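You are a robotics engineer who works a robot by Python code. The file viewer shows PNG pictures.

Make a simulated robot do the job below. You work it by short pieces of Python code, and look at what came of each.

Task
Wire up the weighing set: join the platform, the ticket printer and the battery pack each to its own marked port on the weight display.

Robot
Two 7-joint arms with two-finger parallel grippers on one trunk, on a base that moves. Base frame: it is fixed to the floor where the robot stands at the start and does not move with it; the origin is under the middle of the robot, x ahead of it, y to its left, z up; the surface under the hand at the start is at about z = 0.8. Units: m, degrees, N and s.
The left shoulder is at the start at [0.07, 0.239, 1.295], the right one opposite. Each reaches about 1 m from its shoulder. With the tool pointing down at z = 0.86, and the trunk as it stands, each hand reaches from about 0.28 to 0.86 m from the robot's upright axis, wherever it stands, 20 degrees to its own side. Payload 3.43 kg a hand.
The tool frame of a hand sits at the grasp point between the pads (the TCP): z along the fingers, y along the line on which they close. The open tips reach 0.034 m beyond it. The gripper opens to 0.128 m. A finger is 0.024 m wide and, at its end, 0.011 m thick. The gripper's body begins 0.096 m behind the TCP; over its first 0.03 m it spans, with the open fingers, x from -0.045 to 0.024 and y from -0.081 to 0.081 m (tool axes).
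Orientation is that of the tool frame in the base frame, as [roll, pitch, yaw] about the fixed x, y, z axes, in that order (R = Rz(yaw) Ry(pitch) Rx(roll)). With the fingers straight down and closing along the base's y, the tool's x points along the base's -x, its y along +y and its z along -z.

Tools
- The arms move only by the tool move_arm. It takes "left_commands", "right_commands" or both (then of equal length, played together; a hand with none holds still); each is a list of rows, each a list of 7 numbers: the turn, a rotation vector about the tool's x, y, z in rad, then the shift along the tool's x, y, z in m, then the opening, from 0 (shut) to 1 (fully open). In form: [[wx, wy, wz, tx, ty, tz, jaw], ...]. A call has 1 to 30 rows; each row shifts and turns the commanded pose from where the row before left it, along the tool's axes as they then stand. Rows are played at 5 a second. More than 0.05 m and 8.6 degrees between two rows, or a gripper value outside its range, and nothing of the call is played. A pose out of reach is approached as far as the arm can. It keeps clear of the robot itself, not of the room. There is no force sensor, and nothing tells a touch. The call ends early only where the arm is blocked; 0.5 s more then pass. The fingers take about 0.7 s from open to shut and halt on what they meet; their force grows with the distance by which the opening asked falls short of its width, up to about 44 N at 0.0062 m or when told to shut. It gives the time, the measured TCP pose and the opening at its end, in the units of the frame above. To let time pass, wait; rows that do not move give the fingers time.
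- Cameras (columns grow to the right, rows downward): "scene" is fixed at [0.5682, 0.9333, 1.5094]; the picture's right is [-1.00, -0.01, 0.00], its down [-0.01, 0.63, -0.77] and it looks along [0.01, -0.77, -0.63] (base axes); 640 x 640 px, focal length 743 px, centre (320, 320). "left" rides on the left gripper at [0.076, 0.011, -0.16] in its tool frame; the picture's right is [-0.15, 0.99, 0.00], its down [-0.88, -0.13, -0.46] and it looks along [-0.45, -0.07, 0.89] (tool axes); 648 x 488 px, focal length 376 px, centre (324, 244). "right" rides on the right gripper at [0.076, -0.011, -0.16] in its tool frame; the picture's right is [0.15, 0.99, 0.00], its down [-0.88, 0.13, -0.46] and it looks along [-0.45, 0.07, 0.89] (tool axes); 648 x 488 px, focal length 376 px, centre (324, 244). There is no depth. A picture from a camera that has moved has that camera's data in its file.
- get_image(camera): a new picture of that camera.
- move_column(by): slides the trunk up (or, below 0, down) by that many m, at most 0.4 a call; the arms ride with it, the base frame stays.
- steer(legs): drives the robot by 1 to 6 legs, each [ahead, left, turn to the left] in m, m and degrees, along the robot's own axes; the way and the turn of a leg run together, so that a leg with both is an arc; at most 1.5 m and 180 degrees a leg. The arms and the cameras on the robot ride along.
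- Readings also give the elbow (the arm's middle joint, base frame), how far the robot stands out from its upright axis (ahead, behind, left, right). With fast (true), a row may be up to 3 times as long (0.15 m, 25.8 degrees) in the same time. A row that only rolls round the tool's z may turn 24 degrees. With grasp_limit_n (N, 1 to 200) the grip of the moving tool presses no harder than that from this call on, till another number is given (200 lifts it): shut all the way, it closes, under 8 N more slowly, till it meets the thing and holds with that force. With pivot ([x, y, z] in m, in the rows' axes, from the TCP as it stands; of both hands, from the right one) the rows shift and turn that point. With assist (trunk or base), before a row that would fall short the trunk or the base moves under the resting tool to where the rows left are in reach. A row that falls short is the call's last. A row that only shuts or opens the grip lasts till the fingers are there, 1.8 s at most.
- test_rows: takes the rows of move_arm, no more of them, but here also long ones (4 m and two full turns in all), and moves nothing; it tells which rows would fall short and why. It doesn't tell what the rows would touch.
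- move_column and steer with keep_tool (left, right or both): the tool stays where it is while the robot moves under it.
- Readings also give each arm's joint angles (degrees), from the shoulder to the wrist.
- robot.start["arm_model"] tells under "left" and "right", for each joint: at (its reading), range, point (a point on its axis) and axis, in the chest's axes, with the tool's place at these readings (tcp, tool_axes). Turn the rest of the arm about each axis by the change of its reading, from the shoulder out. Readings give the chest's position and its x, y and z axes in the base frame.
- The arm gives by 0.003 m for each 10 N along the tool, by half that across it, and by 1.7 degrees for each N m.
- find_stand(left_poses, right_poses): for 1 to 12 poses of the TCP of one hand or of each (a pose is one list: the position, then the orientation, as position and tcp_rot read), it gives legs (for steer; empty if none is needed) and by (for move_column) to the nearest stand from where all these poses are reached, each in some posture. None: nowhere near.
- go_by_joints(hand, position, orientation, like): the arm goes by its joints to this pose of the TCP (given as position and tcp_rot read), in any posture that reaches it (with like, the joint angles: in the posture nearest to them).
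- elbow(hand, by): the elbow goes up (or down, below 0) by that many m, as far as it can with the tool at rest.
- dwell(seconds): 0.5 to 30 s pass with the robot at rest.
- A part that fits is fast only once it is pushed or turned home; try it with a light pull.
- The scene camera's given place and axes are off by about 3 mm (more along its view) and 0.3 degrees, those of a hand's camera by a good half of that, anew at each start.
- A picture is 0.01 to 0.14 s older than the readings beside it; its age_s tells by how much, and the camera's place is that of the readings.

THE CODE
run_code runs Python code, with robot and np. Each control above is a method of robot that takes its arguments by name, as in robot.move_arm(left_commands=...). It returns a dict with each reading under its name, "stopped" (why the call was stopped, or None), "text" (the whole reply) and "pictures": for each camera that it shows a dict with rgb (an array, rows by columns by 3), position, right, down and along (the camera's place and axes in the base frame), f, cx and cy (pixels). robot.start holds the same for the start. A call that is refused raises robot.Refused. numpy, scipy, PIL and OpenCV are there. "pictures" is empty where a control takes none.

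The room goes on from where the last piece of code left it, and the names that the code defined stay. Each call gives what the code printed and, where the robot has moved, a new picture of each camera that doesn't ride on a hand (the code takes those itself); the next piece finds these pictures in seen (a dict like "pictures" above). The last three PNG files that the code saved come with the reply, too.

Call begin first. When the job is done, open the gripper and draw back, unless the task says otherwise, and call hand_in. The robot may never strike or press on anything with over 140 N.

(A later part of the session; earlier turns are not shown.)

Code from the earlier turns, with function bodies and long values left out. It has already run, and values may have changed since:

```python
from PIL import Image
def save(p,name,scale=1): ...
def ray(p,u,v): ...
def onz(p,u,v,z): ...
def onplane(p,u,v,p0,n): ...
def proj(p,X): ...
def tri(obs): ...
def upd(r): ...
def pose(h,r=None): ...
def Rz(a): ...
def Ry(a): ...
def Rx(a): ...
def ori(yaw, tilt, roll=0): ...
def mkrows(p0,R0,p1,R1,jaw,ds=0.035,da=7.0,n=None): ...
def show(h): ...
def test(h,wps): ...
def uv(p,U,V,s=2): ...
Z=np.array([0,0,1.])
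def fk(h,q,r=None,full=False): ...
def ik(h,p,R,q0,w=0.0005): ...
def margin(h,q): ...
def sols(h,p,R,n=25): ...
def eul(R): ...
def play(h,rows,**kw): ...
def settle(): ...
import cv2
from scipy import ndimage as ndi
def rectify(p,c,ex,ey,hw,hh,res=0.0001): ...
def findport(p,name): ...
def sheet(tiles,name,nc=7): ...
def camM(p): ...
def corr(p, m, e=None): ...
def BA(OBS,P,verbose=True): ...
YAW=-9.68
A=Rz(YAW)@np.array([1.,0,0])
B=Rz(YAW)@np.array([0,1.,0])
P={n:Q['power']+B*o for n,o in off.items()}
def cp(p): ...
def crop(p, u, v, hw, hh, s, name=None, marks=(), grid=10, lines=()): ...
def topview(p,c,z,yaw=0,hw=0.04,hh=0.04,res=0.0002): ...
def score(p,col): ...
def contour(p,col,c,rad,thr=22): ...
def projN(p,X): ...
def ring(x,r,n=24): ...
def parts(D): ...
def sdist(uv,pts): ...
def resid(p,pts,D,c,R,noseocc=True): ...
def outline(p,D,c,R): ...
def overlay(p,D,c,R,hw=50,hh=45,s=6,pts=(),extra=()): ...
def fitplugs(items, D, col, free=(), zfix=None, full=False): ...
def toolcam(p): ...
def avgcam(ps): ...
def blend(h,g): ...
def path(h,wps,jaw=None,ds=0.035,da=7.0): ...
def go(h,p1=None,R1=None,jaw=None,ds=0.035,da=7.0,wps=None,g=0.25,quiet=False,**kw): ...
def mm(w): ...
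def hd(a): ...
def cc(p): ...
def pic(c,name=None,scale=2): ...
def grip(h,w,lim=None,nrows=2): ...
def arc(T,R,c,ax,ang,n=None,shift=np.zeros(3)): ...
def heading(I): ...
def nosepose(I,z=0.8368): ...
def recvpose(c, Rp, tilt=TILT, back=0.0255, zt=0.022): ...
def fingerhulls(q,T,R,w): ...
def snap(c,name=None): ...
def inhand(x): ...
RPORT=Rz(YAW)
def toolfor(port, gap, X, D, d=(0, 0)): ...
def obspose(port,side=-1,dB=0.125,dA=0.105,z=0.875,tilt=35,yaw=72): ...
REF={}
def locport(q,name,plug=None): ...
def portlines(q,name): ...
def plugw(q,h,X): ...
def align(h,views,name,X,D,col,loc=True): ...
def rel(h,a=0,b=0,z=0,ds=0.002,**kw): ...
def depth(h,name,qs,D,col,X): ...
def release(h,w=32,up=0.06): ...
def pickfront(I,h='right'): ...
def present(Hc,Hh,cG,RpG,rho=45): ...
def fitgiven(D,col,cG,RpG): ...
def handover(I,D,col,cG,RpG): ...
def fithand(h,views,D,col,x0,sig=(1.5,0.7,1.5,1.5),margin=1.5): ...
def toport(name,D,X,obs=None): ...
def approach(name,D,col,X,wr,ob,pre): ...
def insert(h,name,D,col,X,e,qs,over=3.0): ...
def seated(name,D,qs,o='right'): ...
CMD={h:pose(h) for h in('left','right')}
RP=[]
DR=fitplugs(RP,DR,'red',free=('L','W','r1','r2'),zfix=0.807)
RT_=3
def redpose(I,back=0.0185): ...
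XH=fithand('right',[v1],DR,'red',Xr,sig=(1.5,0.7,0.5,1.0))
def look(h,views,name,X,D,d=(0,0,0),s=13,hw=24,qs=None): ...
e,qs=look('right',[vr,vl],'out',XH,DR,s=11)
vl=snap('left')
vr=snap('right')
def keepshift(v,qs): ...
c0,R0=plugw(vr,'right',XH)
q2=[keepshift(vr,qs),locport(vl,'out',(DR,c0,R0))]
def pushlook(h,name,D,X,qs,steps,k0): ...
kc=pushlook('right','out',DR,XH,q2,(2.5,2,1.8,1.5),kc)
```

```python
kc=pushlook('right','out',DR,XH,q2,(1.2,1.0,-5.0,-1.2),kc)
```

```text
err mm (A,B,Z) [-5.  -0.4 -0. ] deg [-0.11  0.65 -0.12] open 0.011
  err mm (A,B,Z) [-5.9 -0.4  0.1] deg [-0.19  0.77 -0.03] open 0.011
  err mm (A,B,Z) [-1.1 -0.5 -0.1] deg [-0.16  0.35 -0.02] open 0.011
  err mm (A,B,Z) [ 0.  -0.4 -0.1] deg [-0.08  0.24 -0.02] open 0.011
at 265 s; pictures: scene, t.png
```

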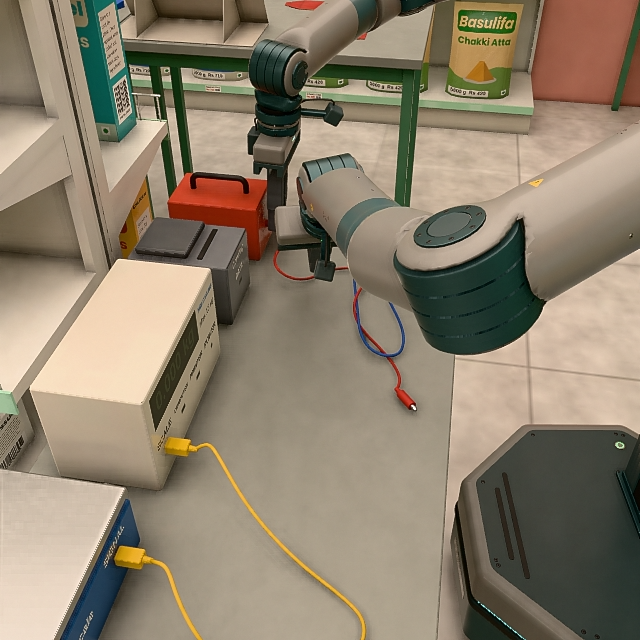

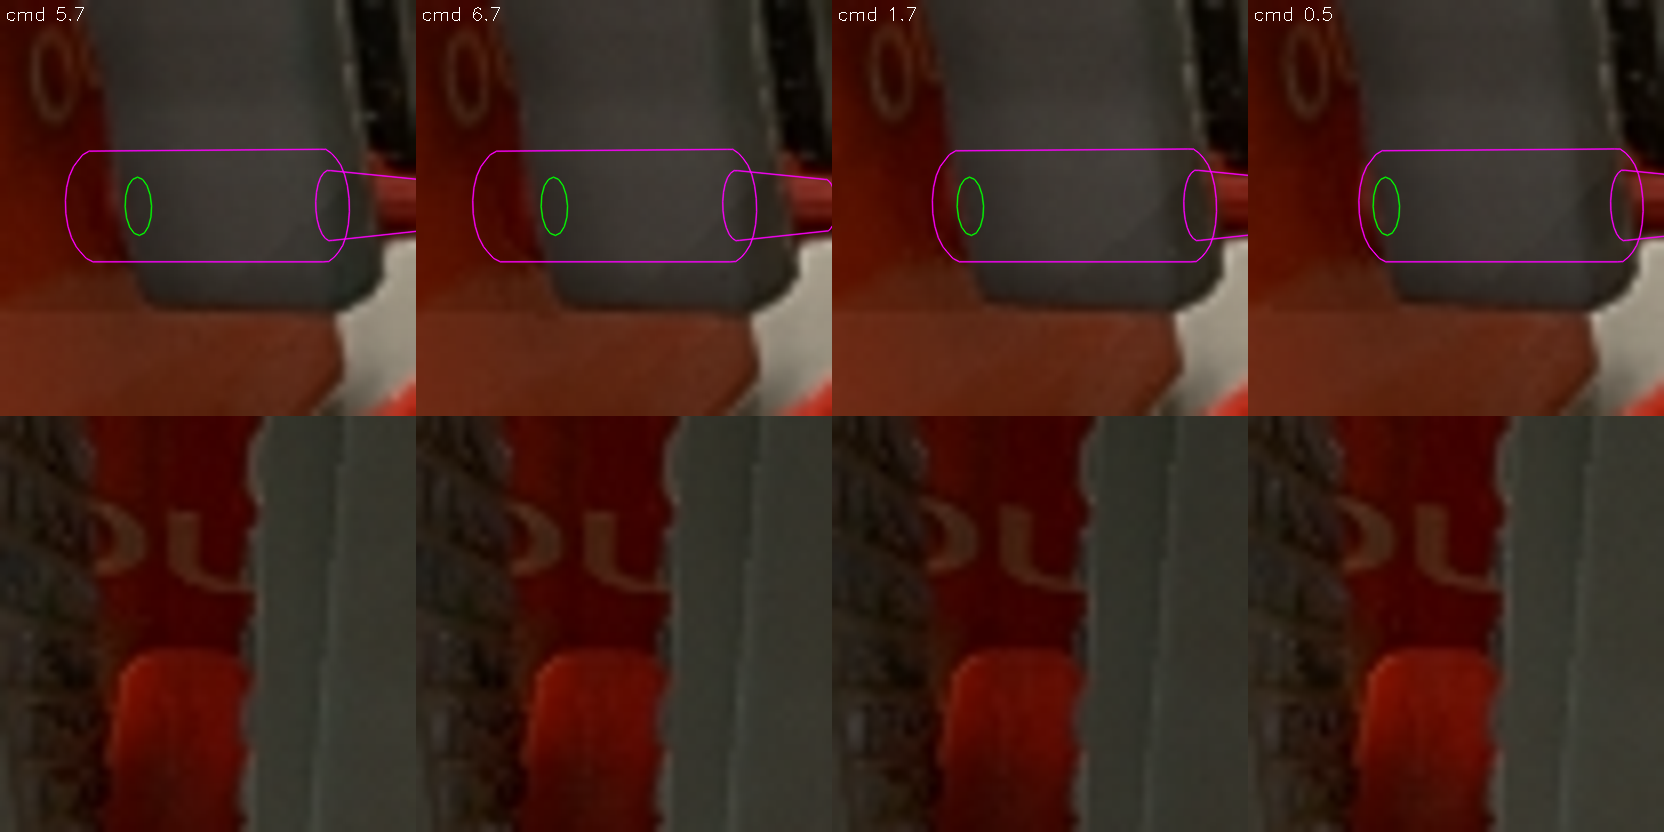

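```python
kc=pushlook('right','out',DR,XH,q2,(-1.0,4.5,-2.5),kc)
release('right',26,0.07)
a=seated('out',DR,q2,'left');Image.fromarray(a).save('c.png');vr=snap('right','r')
```

```text
err mm (A,B,Z) [ 1.  -0.5 -0.2] deg [-0.11  0.04 -0.02] open 0.011
  err mm (A,B,Z) [-3.4 -0.6 -0. ] deg [ 0.15  0.4  -0.01] open 0.011
  err mm (A,B,Z) [-0.9 -0.5 -0. ] deg [-0.04  0.44 -0.02] open 0.011
opening 0.0261
right [0.6358, -0.1253, 0.9444] [-179.9, 3.2, 170.2] open 0.0261 j [74.2, 33.8, -83.9, 97.2, 73.4, -87.8, 72.7] elb [0.433, -0.4067, 1.1963] t 272.4
  err mm (A,B,Z) [ 0.3 -0.5  0.3] deg [-0.15 -0.15 -0.12] open 0.0261
at 272 s; pictures: scene, t.png, c.png, r.png
```

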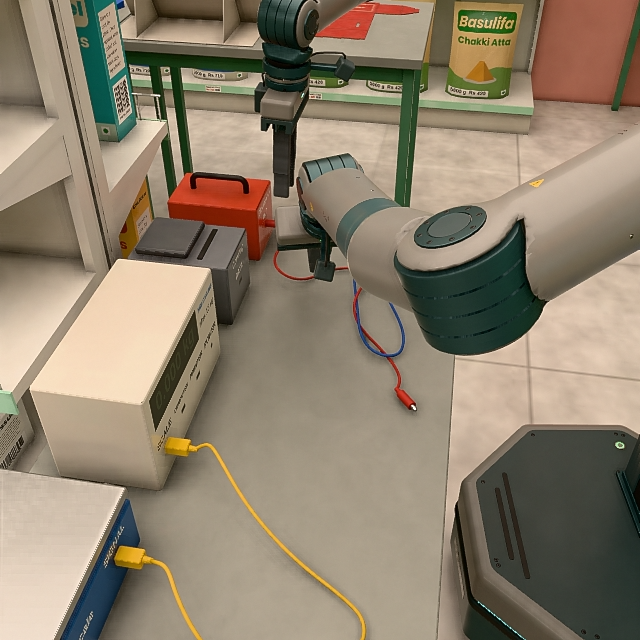

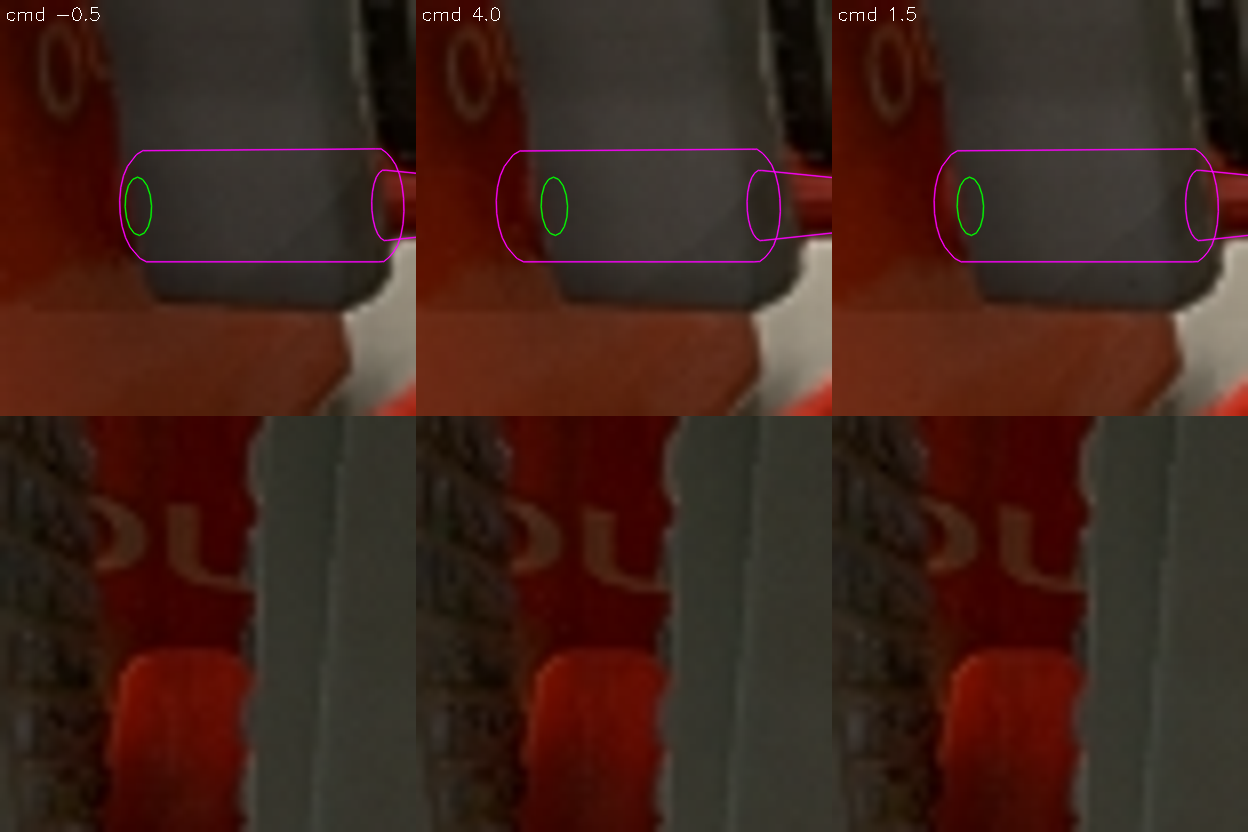

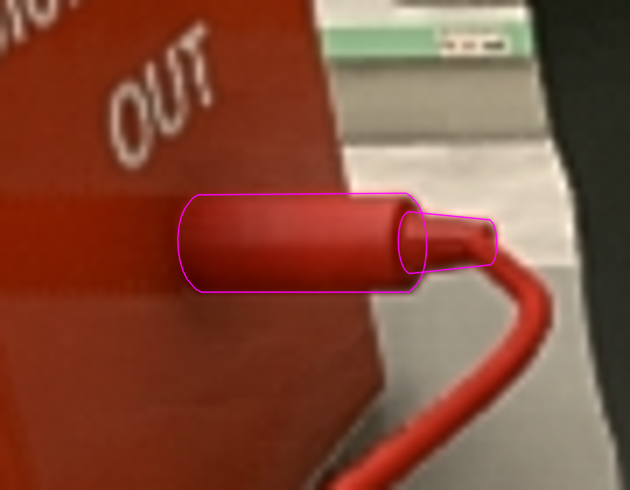

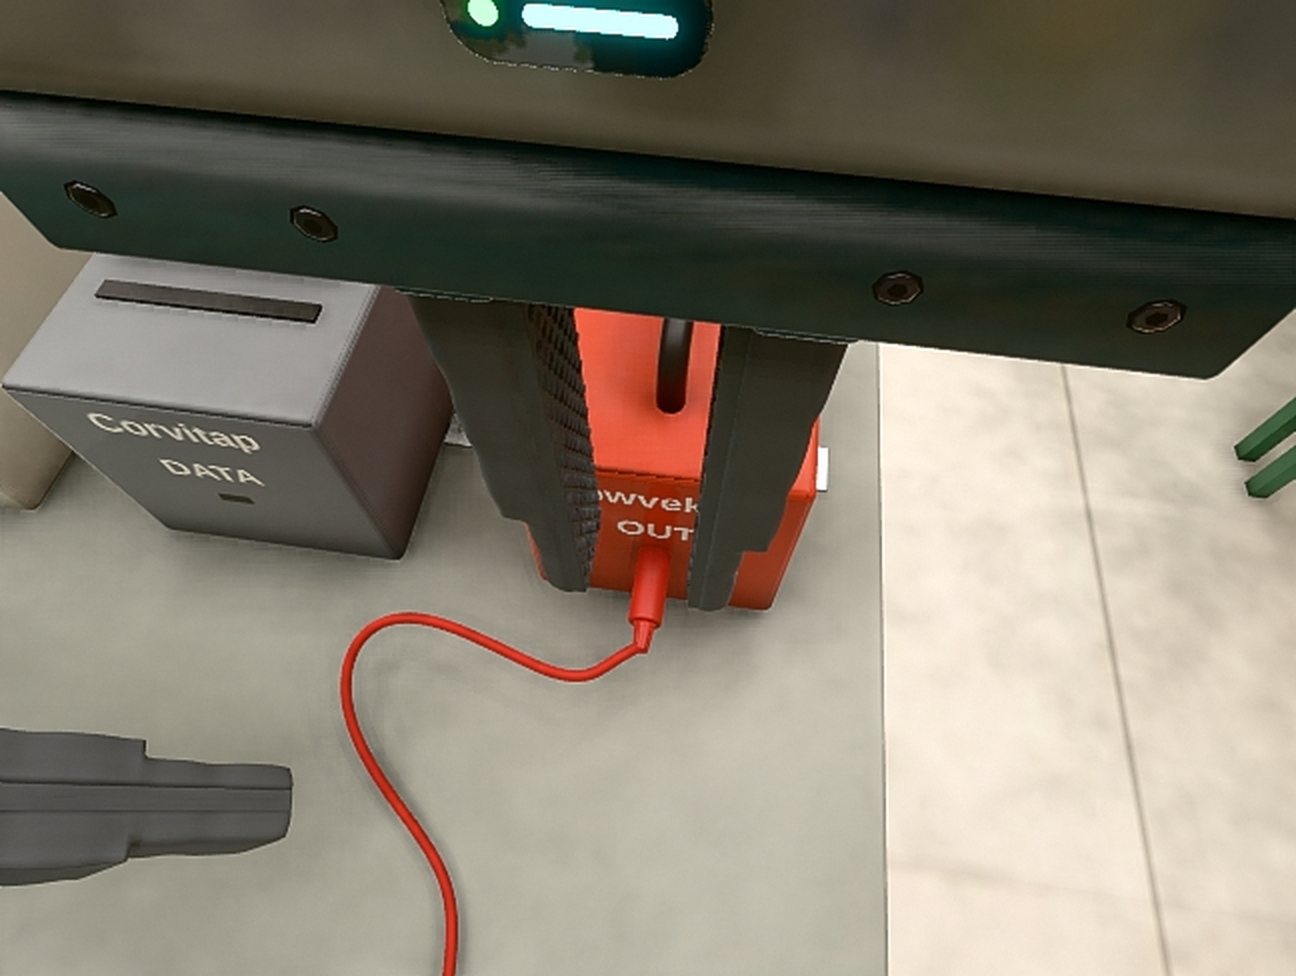

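```python
go('left',wps=[(CMD['left'][0]+0.08*Z+0.05*B-0.02*A,None),([0.57,0.52,1.0],ori(YAW-72,25))])
T,R=redpose(RP[1])
w=[([0.56,-0.08,0.97],ori(0,3)),([0.52,0.02,0.97],ori(60,3))]
go('right',wps=w,jaw=1.0);settle();vo=snap('right','c')
go('right',wps=[(T+0.09*Z,R),(T+0.03*Z,R)],jaw=mm(30));settle();blend('right',0.4)
q=snap('right','r')
RP[1]['views']=[q]
fitplugs(RP[1:],DR,'red',zfix=0.806);
sheet([overlay(q,DR,I['c'],I['R']) for I in RP[1:]],'t',1)
```

```text
left [0.5699, 0.5201, 1.0001] [-179.9, 25.2, 98.3] open 0.0003 j [81.3, 73.9, -90.9, 90.9, 111.2, -70.7, -70.4] elb [0.2235, 0.6863, 1.2723] t 277.1
  err mm (A,B,Z) [-0.1  0.1  0.1] deg [-0.21  0.06 -0.06] open 0.0003
right [0.5203, 0.02, 0.9717] [-180.0, 2.8, -120.0] open 0.1281 j [78.4, 22.3, -89.2, 112.1, 77.1, -88.2, 29.5] elb [0.4755, -0.327, 1.212] t 280.8
  err mm (A,B,Z) [0.3 0.1 1.7] deg [-0.17  0.1   0.  ] open 0.1281
right [0.4628, 0.2389, 0.8679] [180.0, 3.0, -60.7] open 0.0299 j [71.8, -7.3, -99.3, 86.9, 73.2, -79.6, -22.6] elb [0.4721, -0.1091, 1.1563] t 284.1
  err mm (A,B,Z) [-0.7  1.   2.2] deg [-0.    0.    0.14] open 0.0299
rms 0.23 {}
[0.4536 0.2551 0.806 ] heading 120.43 elev 0.11 roll -0.03
at 285 s; pictures: scene, c.png, r.png, t.png
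```

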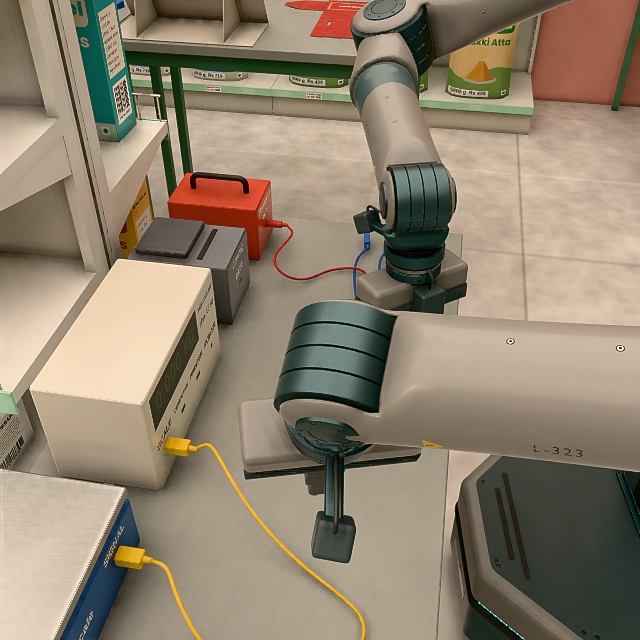

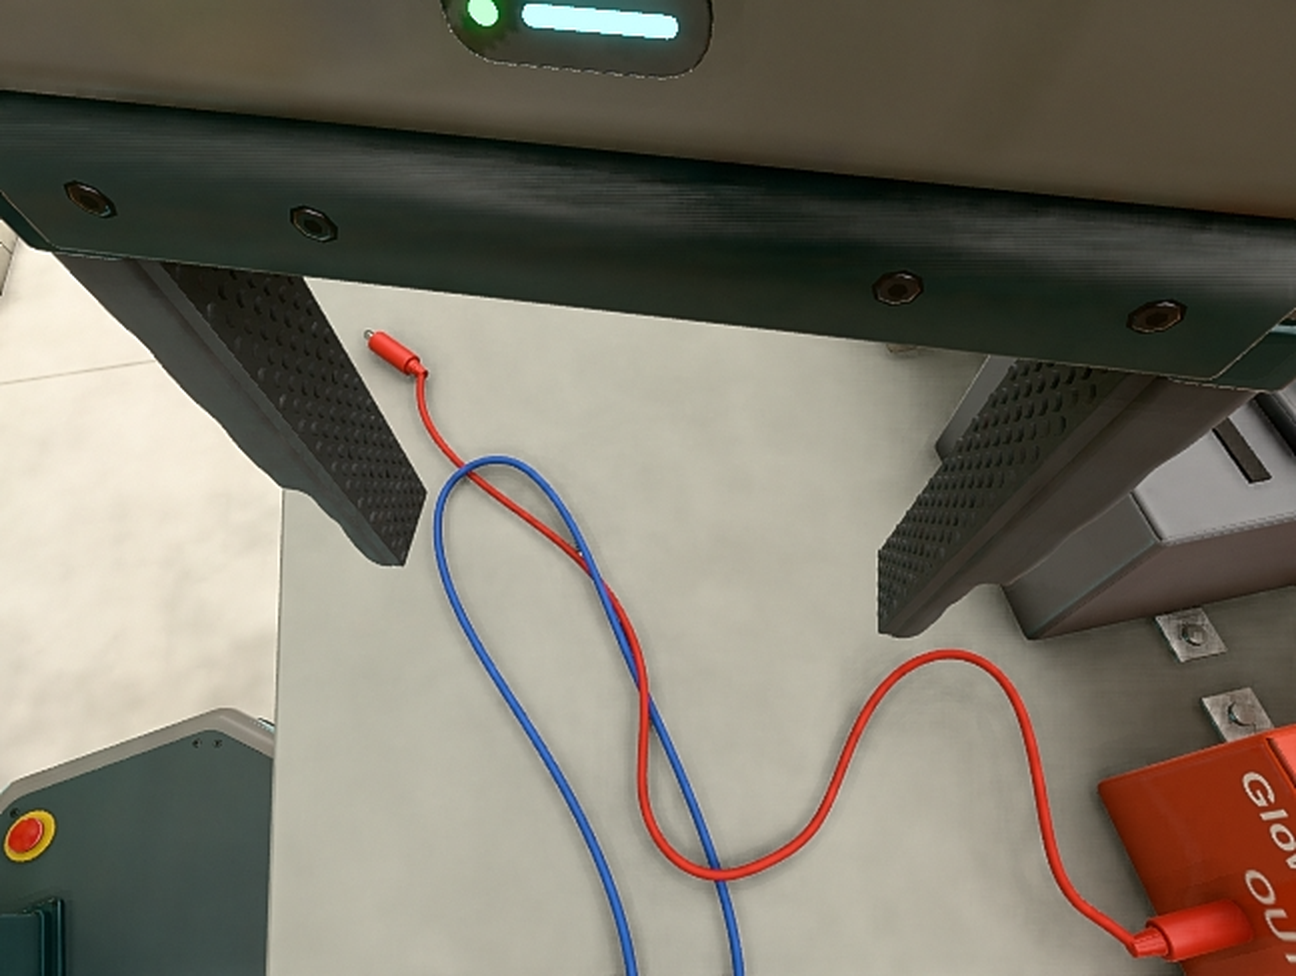

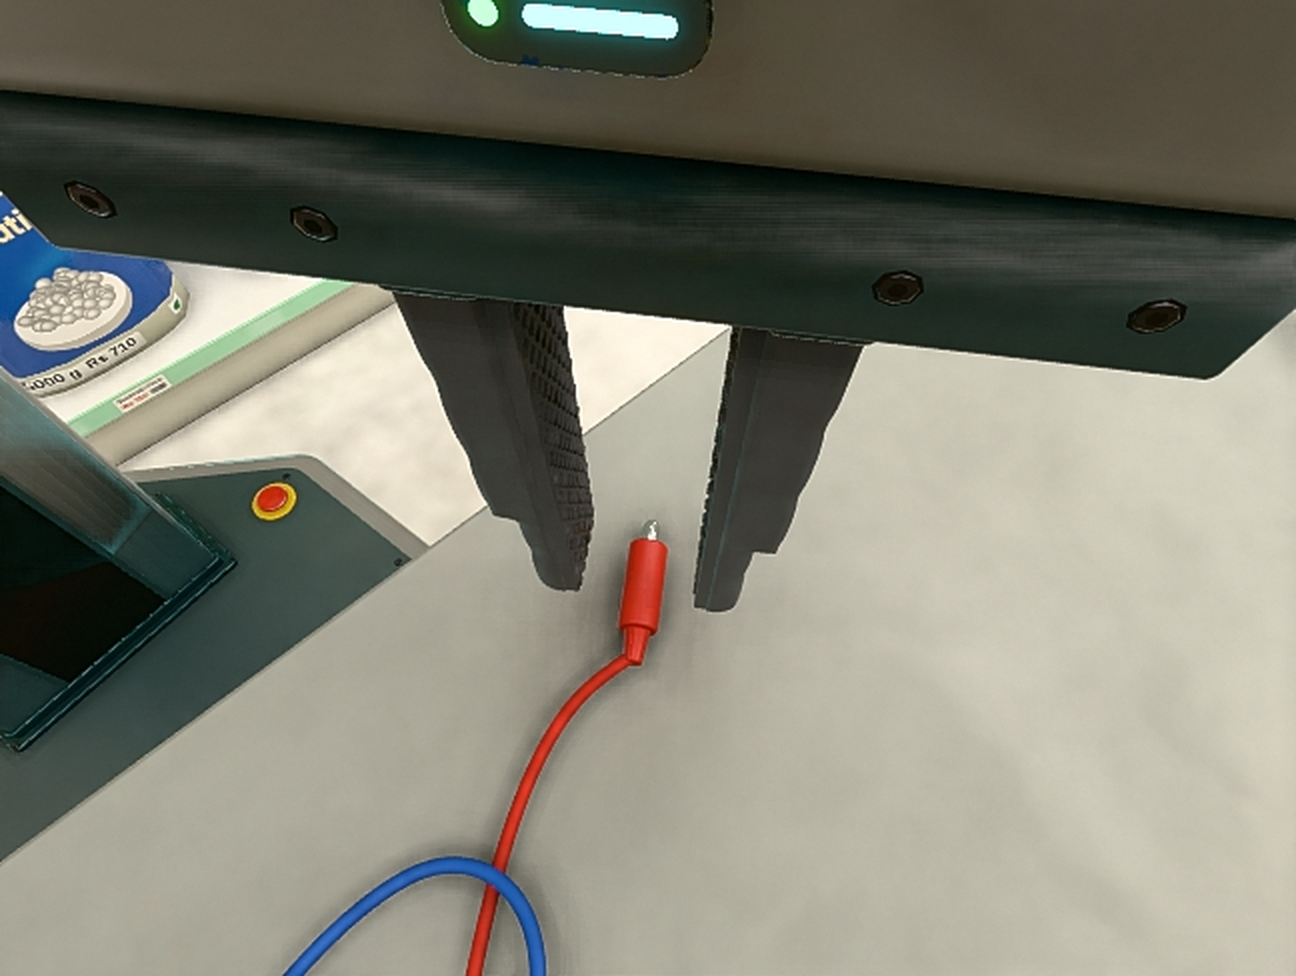

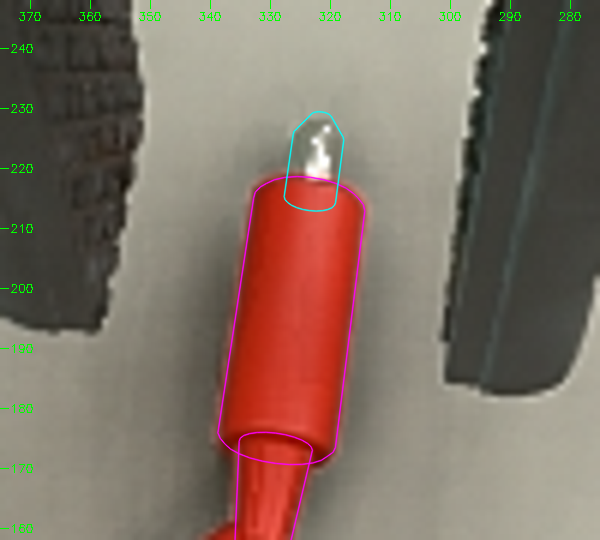

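```python
T,R=redpose(RP[1]);Xr=np.r_[R.T@(RP[1]['c']-T)*1000,RT_];print(Xr)
w1=[(T+0.008*Z,R),([0.53,0.285,0.845],ori(100,3)),([0.60,0.325,0.85],ori(75,3))]
test('right',[(T,R)]+w1+[([0.66,0.28,0.875],ori(30,3)),toolfor('power',0.03,Xr,DR),toolfor('power',-0.015,Xr,DR)])
go('right',wps=[(T+0.02*Z,R),(T,R)],ds=0.006)
grip('right',0,20);grip('right',0,200)
go('right',wps=w1[:2],ds=0.008,da=4);settle()
v1=snap('right','r')
XH=fithand('right',[v1],DR,'red',Xr,sig=(1.5,0.7,0.5,1.0))
```

```text
[-18.4634  -0.      30.6832   3.    ]
right hand would fall short: row 4, 5 (row 4: joint 2 at its end (1 is at the shoulder); short by 0.022 m and 7.0 degrees; another posture of the arm reaches the last pose; with assist the robot looks for a place from which the rows are in reach)
right [0.4639, 0.2378, 0.8357] [180.0, 3.0, -59.8] open 0.0299 j [69.3, -7.8, -101.9, 83.6, 71.4, -76.5, -25.1] elb [0.4646, -0.1044, 1.1484] t 286.3
  err mm (A,B,Z) [0.2 0.  0. ] deg [-0.    0.   -0.23] open 0.0299
opening 0.0108
opening 0.0106
right [0.5302, 0.2846, 0.8453] [-179.7, 3.0, -79.9] open 0.0106 j [68.8, -14.9, -97.1, 64.6, 72.5, -77.0, -18.0] elb [0.4533, -0.0532, 1.1516] t 291.8
  err mm (A,B,Z) [ 0.3 -0.4  0.3] deg [ 0.05 -0.29  0.08] open 0.0106
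inhand [-18.    -0.25  30.59   2.89   0.     0.  ] rms 0.3 [39] sd [0.33 0.12 0.51 1.01 1.5  1.5 ]
at 292 s; pictures: scene, r.png, h.png
```

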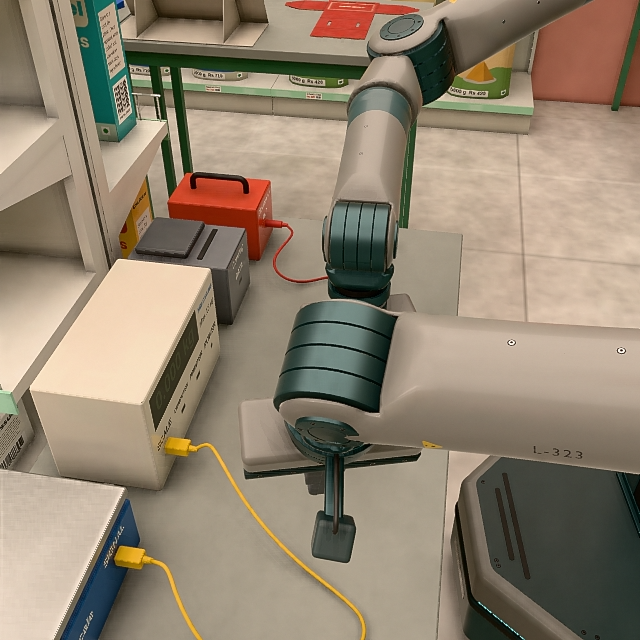

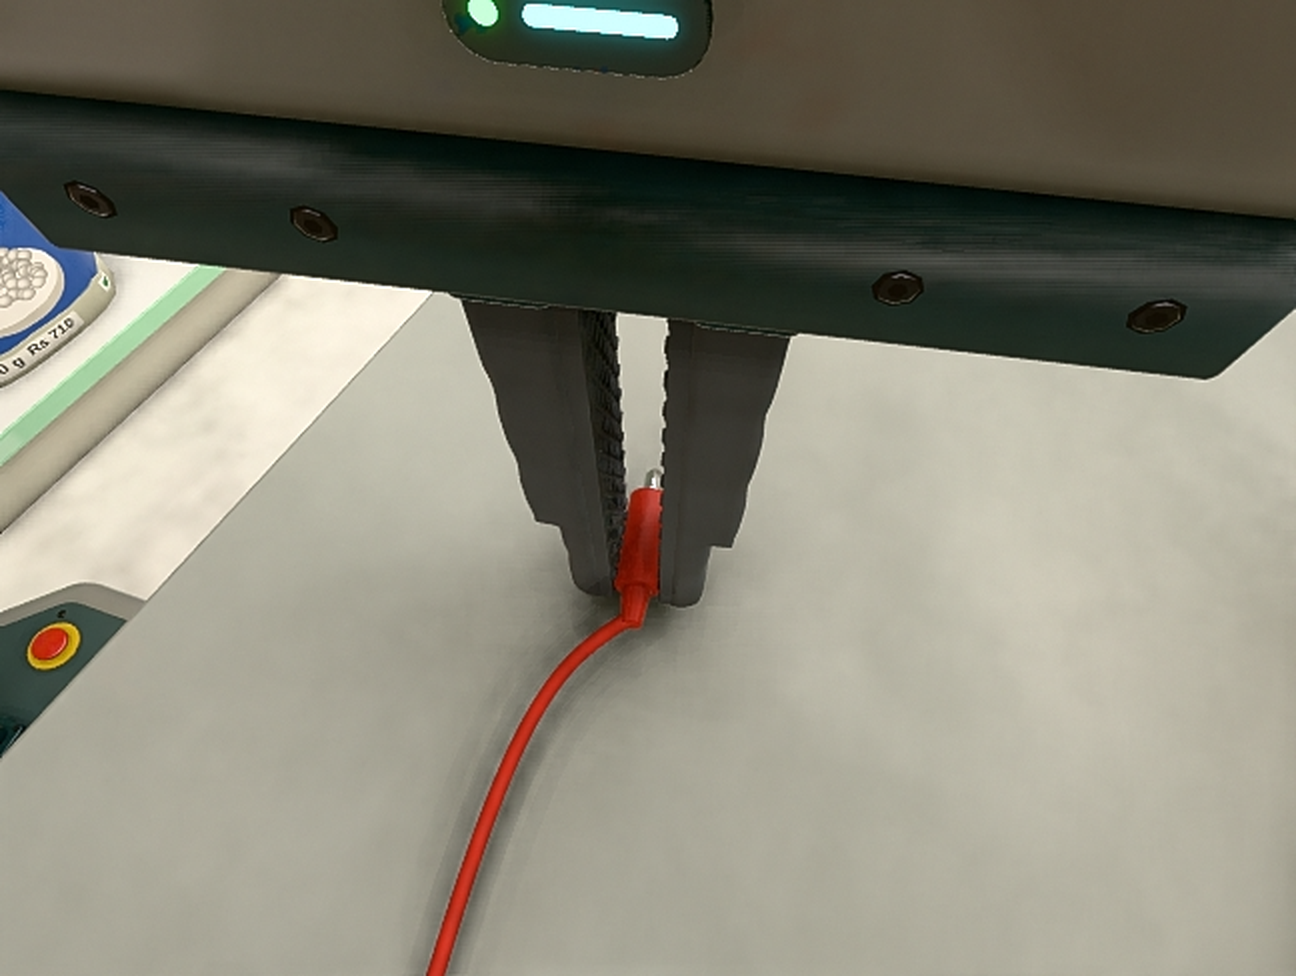

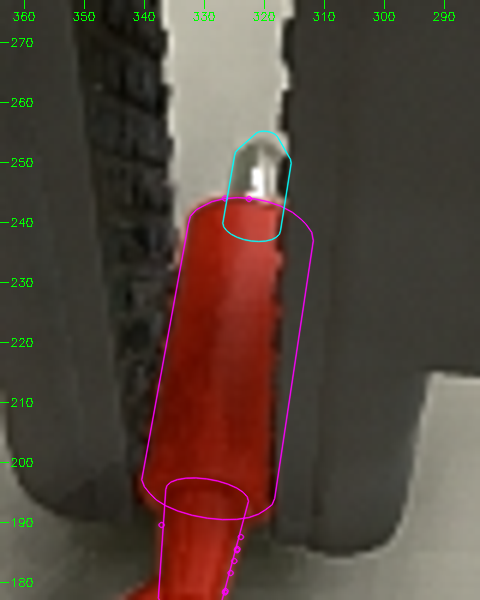

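```python
go('right',CMD['right'][0]+0.008*Z,ds=0.005,quiet=True)
r=upd(robot.steer(legs=[[0.012,0.14,0]],keep_tool='right'));print(r['text'])
CMD={h:pose(h) for h in('left','right')}
w1=[([0.60,0.325,0.852],ori(75,3))]
test('right',w1+[([0.66,0.28,0.875],ori(30,3)),toolfor('power',0.03,Xr,DR),toolfor('power',-0.015,Xr,DR)])
```

```text
err mm (A,B,Z) [ 0.4 -0.4 -1.1] deg [ 0.04 -0.22  0.06] open 0.0106
clock: 296.7
left_position: [0.5846, 0.6598, 1.0004]
left_tcp_rot: [180.0, 25.3, 98.2]
left_opening: 0.0003
left_joint angles: [80.1, 73.7, -90.2, 90.9, 110.8, -70.3, -70.3]
left_elbow: [0.2378, 0.8274, 1.2752]
right_position: [0.5303, 0.2838, 0.8527]
right_tcp_rot: [179.8, 3.1, -80.0]
right_opening: 0.0106
right_joint angles: [71.0, 4.9, -98.4, 90.7, 71.3, -77.5, -11.5]
right_elbow: [0.4898, -0.0624, 1.159]
trunk travel left (down, up): [-0.781, 0.159]
robot x, y, heading: [0.0152, 0.1863, -0.2]
stands out: [0.626, 0.299, 0.71, 0.311]
chest position: [0.0223, 0.1872, 1.3013]
chest axes: [[1.0, -0.003, -0.0037], [0.003, 1.0, -0.0022], [0.0037, 0.0022, 1.0]]
every row is in reach
at 297 s; pictures: scene
```

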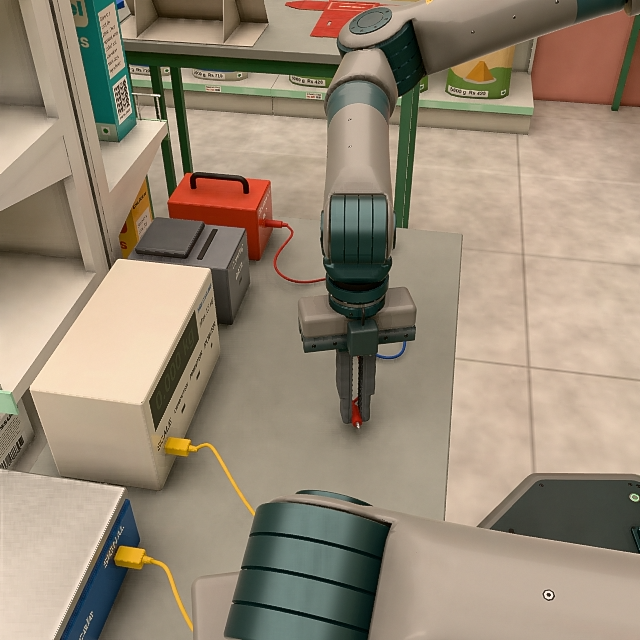

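```python
go('right',wps=[([0.58,0.34,0.852],ori(85,3)),([0.63,0.33,0.86],ori(55,3))],ds=0.008,da=4);settle()
v1=snap('right','r')
```

```text
right [0.6314, 0.3302, 0.8597] [-179.7, 3.1, -124.9] open 0.0106 j [70.1, -4.8, -91.7, 65.6, 70.4, -78.9, 16.9] elb [0.4853, 0.0136, 1.1561] t 300.8
  err mm (A,B,Z) [ 1.3  0.4 -0.3] deg [-0.09 -0.3   0.08] open 0.0106
at 301 s; pictures: scene, r.png
```

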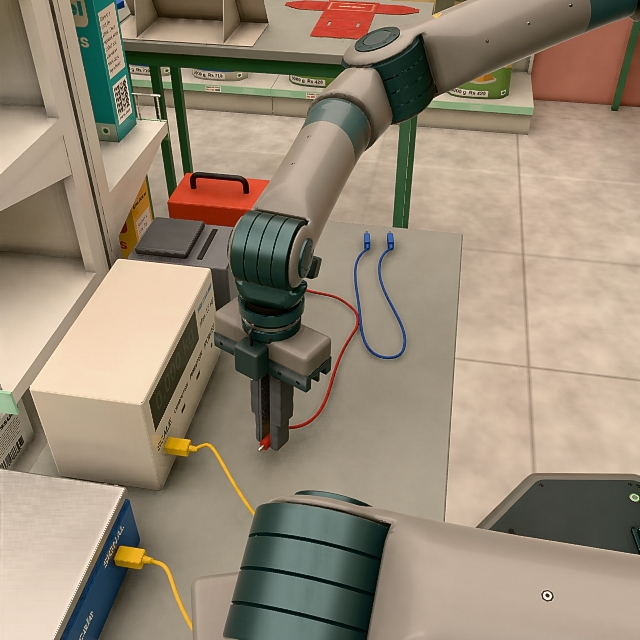

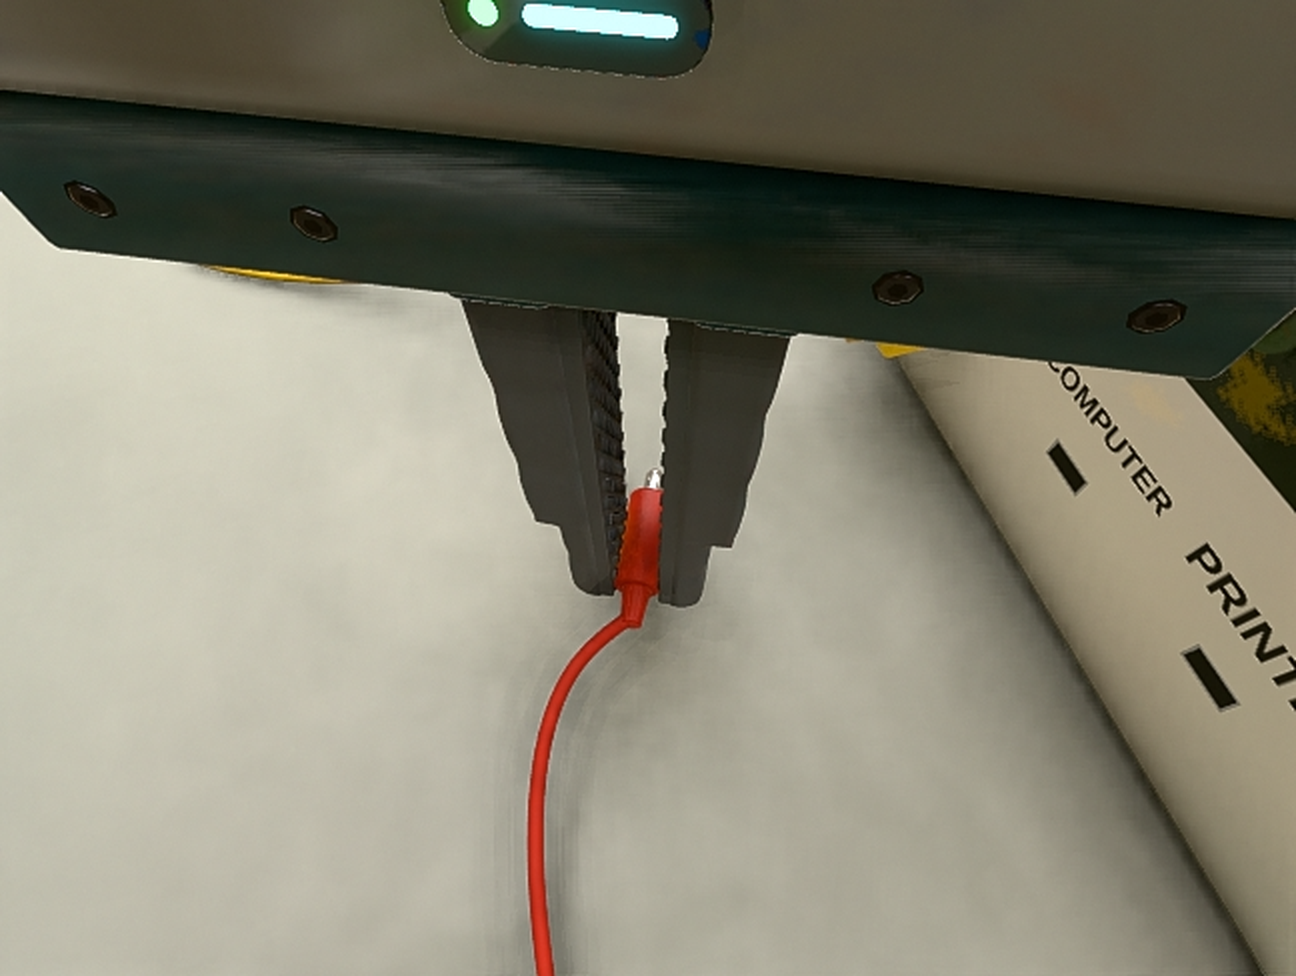

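```python
pre=toolfor('power',0.03,XH,DR)
go('right',wps=[([0.655,0.30,0.89],ori(10,3)),([0.665,0.26,0.895],ori(-10,3)),(pre[0]+0.015*Z,pre[1]),pre],ds=0.01,da=4)
ob=obspose('power',side=1,dA=0.115,z=0.885)
wl=[(ob[0]+0.08*B+0.07*Z-0.02*A,ob[1]),ob]
test('left',wl);print(ob[0])
```

```text
right [0.6653, 0.19, 0.8741] [-180.0, 2.9, 170.4] open 0.0106 j [68.6, 10.7, -85.1, 77.1, 66.3, -85.1, 75.8] elb [0.4847, -0.1039, 1.1473] t 307.1
  err mm (A,B,Z) [-0.1 -0.4 -0.3] deg [-0.   -0.01  0.08] open 0.0106
every row is in reach
[0.6318 0.3227 0.885 ]
at 307 s; pictures: scene
```

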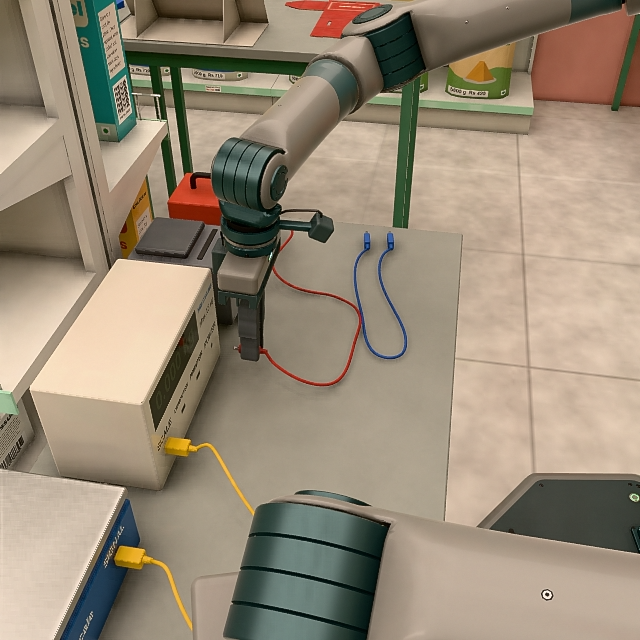

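```python
go('left',wps=wl,jaw=0,ds=0.025)
go('right',*toolfor('power',0.014,XH,DR,d=(-0.003,0)),ds=0.005);settle();blend('left',0.3);blend('right',0.3)
vl=snap('left','l');vr=snap('right')
e,qs=look('right',[vr,vl],'power',XH,DR,s=11)
```

```text
left [0.6306, 0.3231, 0.8827] [179.8, 34.8, 98.5] open 0.0003 j [70.5, 44.7, -94.8, 96.8, 94.6, -43.4, -37.7] elb [0.3954, 0.7015, 1.1807] t 310.8
  err mm (A,B,Z) [-1.2  0.2 -2.3] deg [ 0.22 -0.13  0.29] open 0.0003
right [0.6803, 0.1856, 0.8749] [-180.0, 2.9, 170.4] open 0.0106 j [69.4, 10.3, -84.5, 74.5, 66.9, -85.2, 73.4] elb [0.4865, -0.0999, 1.1447] t 312.2
  err mm (A,B,Z) [-0.6  0.8  0.5] deg [-0.   -0.01  0.08] open 0.0106
right power ncc -1.0 shift px [8.27 5.91]
left power ncc 0.97 shift px [-0.72  2.35]
tip (A,B,Z) [-16.45  -7.63  -1.25] ray [ 0.48  0.04 -0.88]
at 313 s; pictures: scene, l.png, t.png
```

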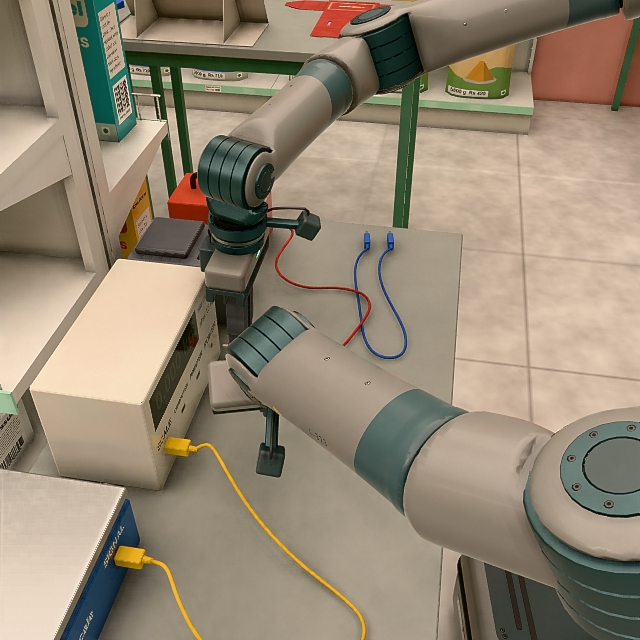

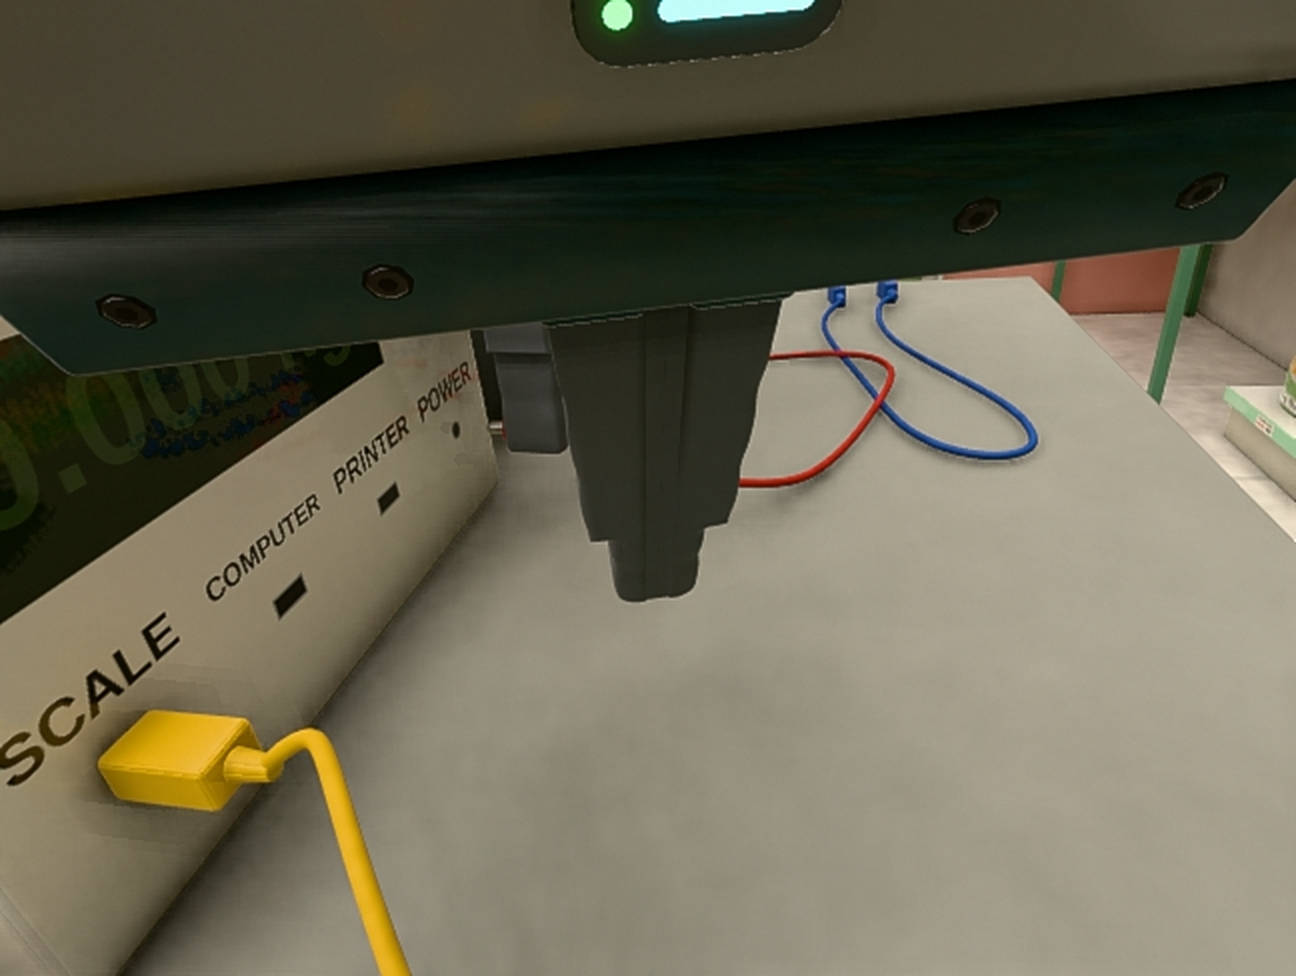

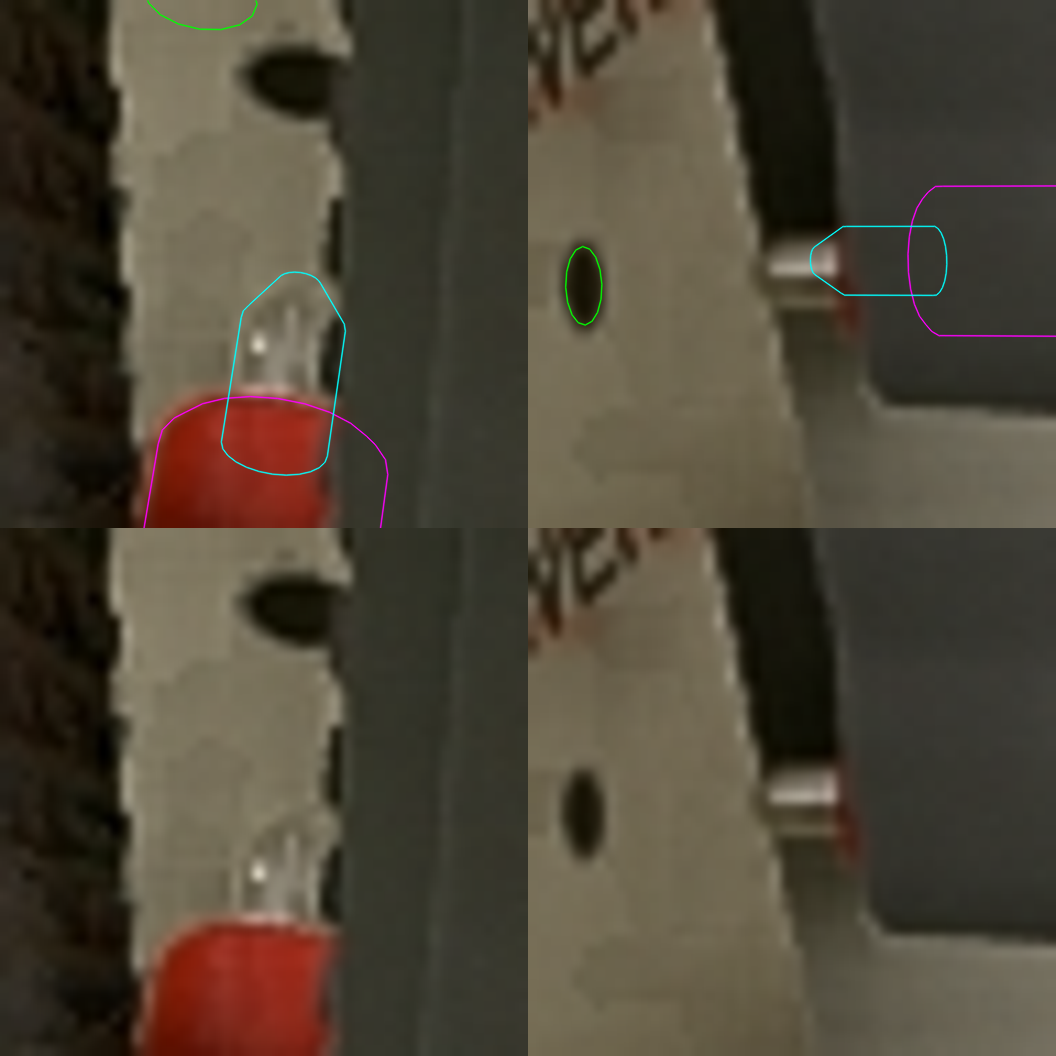

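```python
import inspect
def locport(q,name,plug=None):
    im,xs,ys=rectify(q,P[name],-B,-Z,0.016,0.013,0.0002);im=im.astype(float)
    X=P[name][None,None]-xs[None,:,None]*B-ys[:,None,None]*Z;U=projN(q,X.reshape(-1,3));ok=np.ones(len(U),bool)
    for hh,(T_,R_,w_) in q['hands'].items():
        for H in fingerhulls(q,T_,R_,w_): ok&=sdist(H,U)>1.2
    if plug is not None:
        D,c,R=plug
        for x in parts(D): ok&=sdist(projN(q,x@R.T+c),U)>3
    ok=ok.reshape(im.shape[:2]);ref=ndi.gaussian_filter(REF[name].max(2),1.5);g=ndi.gaussian_filter(im.max(2),1.0)
    h,w=ref.shape;sc=np.full((51,51),-1.)
    for i in range(51):
        for j in range(51):
            m=ok[i:i+h,j:j+w]
            if m.mean()<0.12: continue
            a=g[i:i+h,j:j+w][m];b=ref[m];a=a-a.mean();b=b-b.mean();sc[i,j]=a@b/np.sqrt((a@a)*(b@b)+1e-9)
    i,j=np.unravel_index(sc.argmax(),sc.shape);di=dj=0
    if 0<i<50 and 0<j<50:
        di=0.5*(sc[i-1,j]-sc[i+1,j])/(sc[i-1,j]-2*sc[i,j]+sc[i+1,j]);dj=0.5*(sc[i,j-1]-sc[i,j+1])/(sc[i,j-1]-2*sc[i,j]+sc[i,j+1])
    Xo=P[name]-B*(j+dj-25)*0.0002-Z*(i+di-25)*0.0002
    sh=proj(q,Xo)-proj(q,P[name]);q2=dict(q);q2['cx']=q['cx']+sh[0];q2['cy']=q['cy']+sh[1]
    print(q['cam'],name,'ncc',sc.max().round(2),'shift px',sh.round(2));assert sc.max()>0.8;return q2
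rel('right',2,-2,0);settle()
vl=snap('left');vr=snap('right')
e,qs=look('right',[vr,vl],'power',XH,DR,s=11)
```

```text
err mm (A,B,Z) [ 0.2  0.3 -0.8] deg [-0.   -0.01  0.04] open 0.0106
right power ncc 0.99 shift px [-0.55 -1.24]
left power ncc 0.96 shift px [-0.69  2.36]
tip (A,B,Z) [-11.6   -4.15   0.54] ray [ 0.49  0.06 -0.87]
at 314 s; pictures: scene, t.png
```

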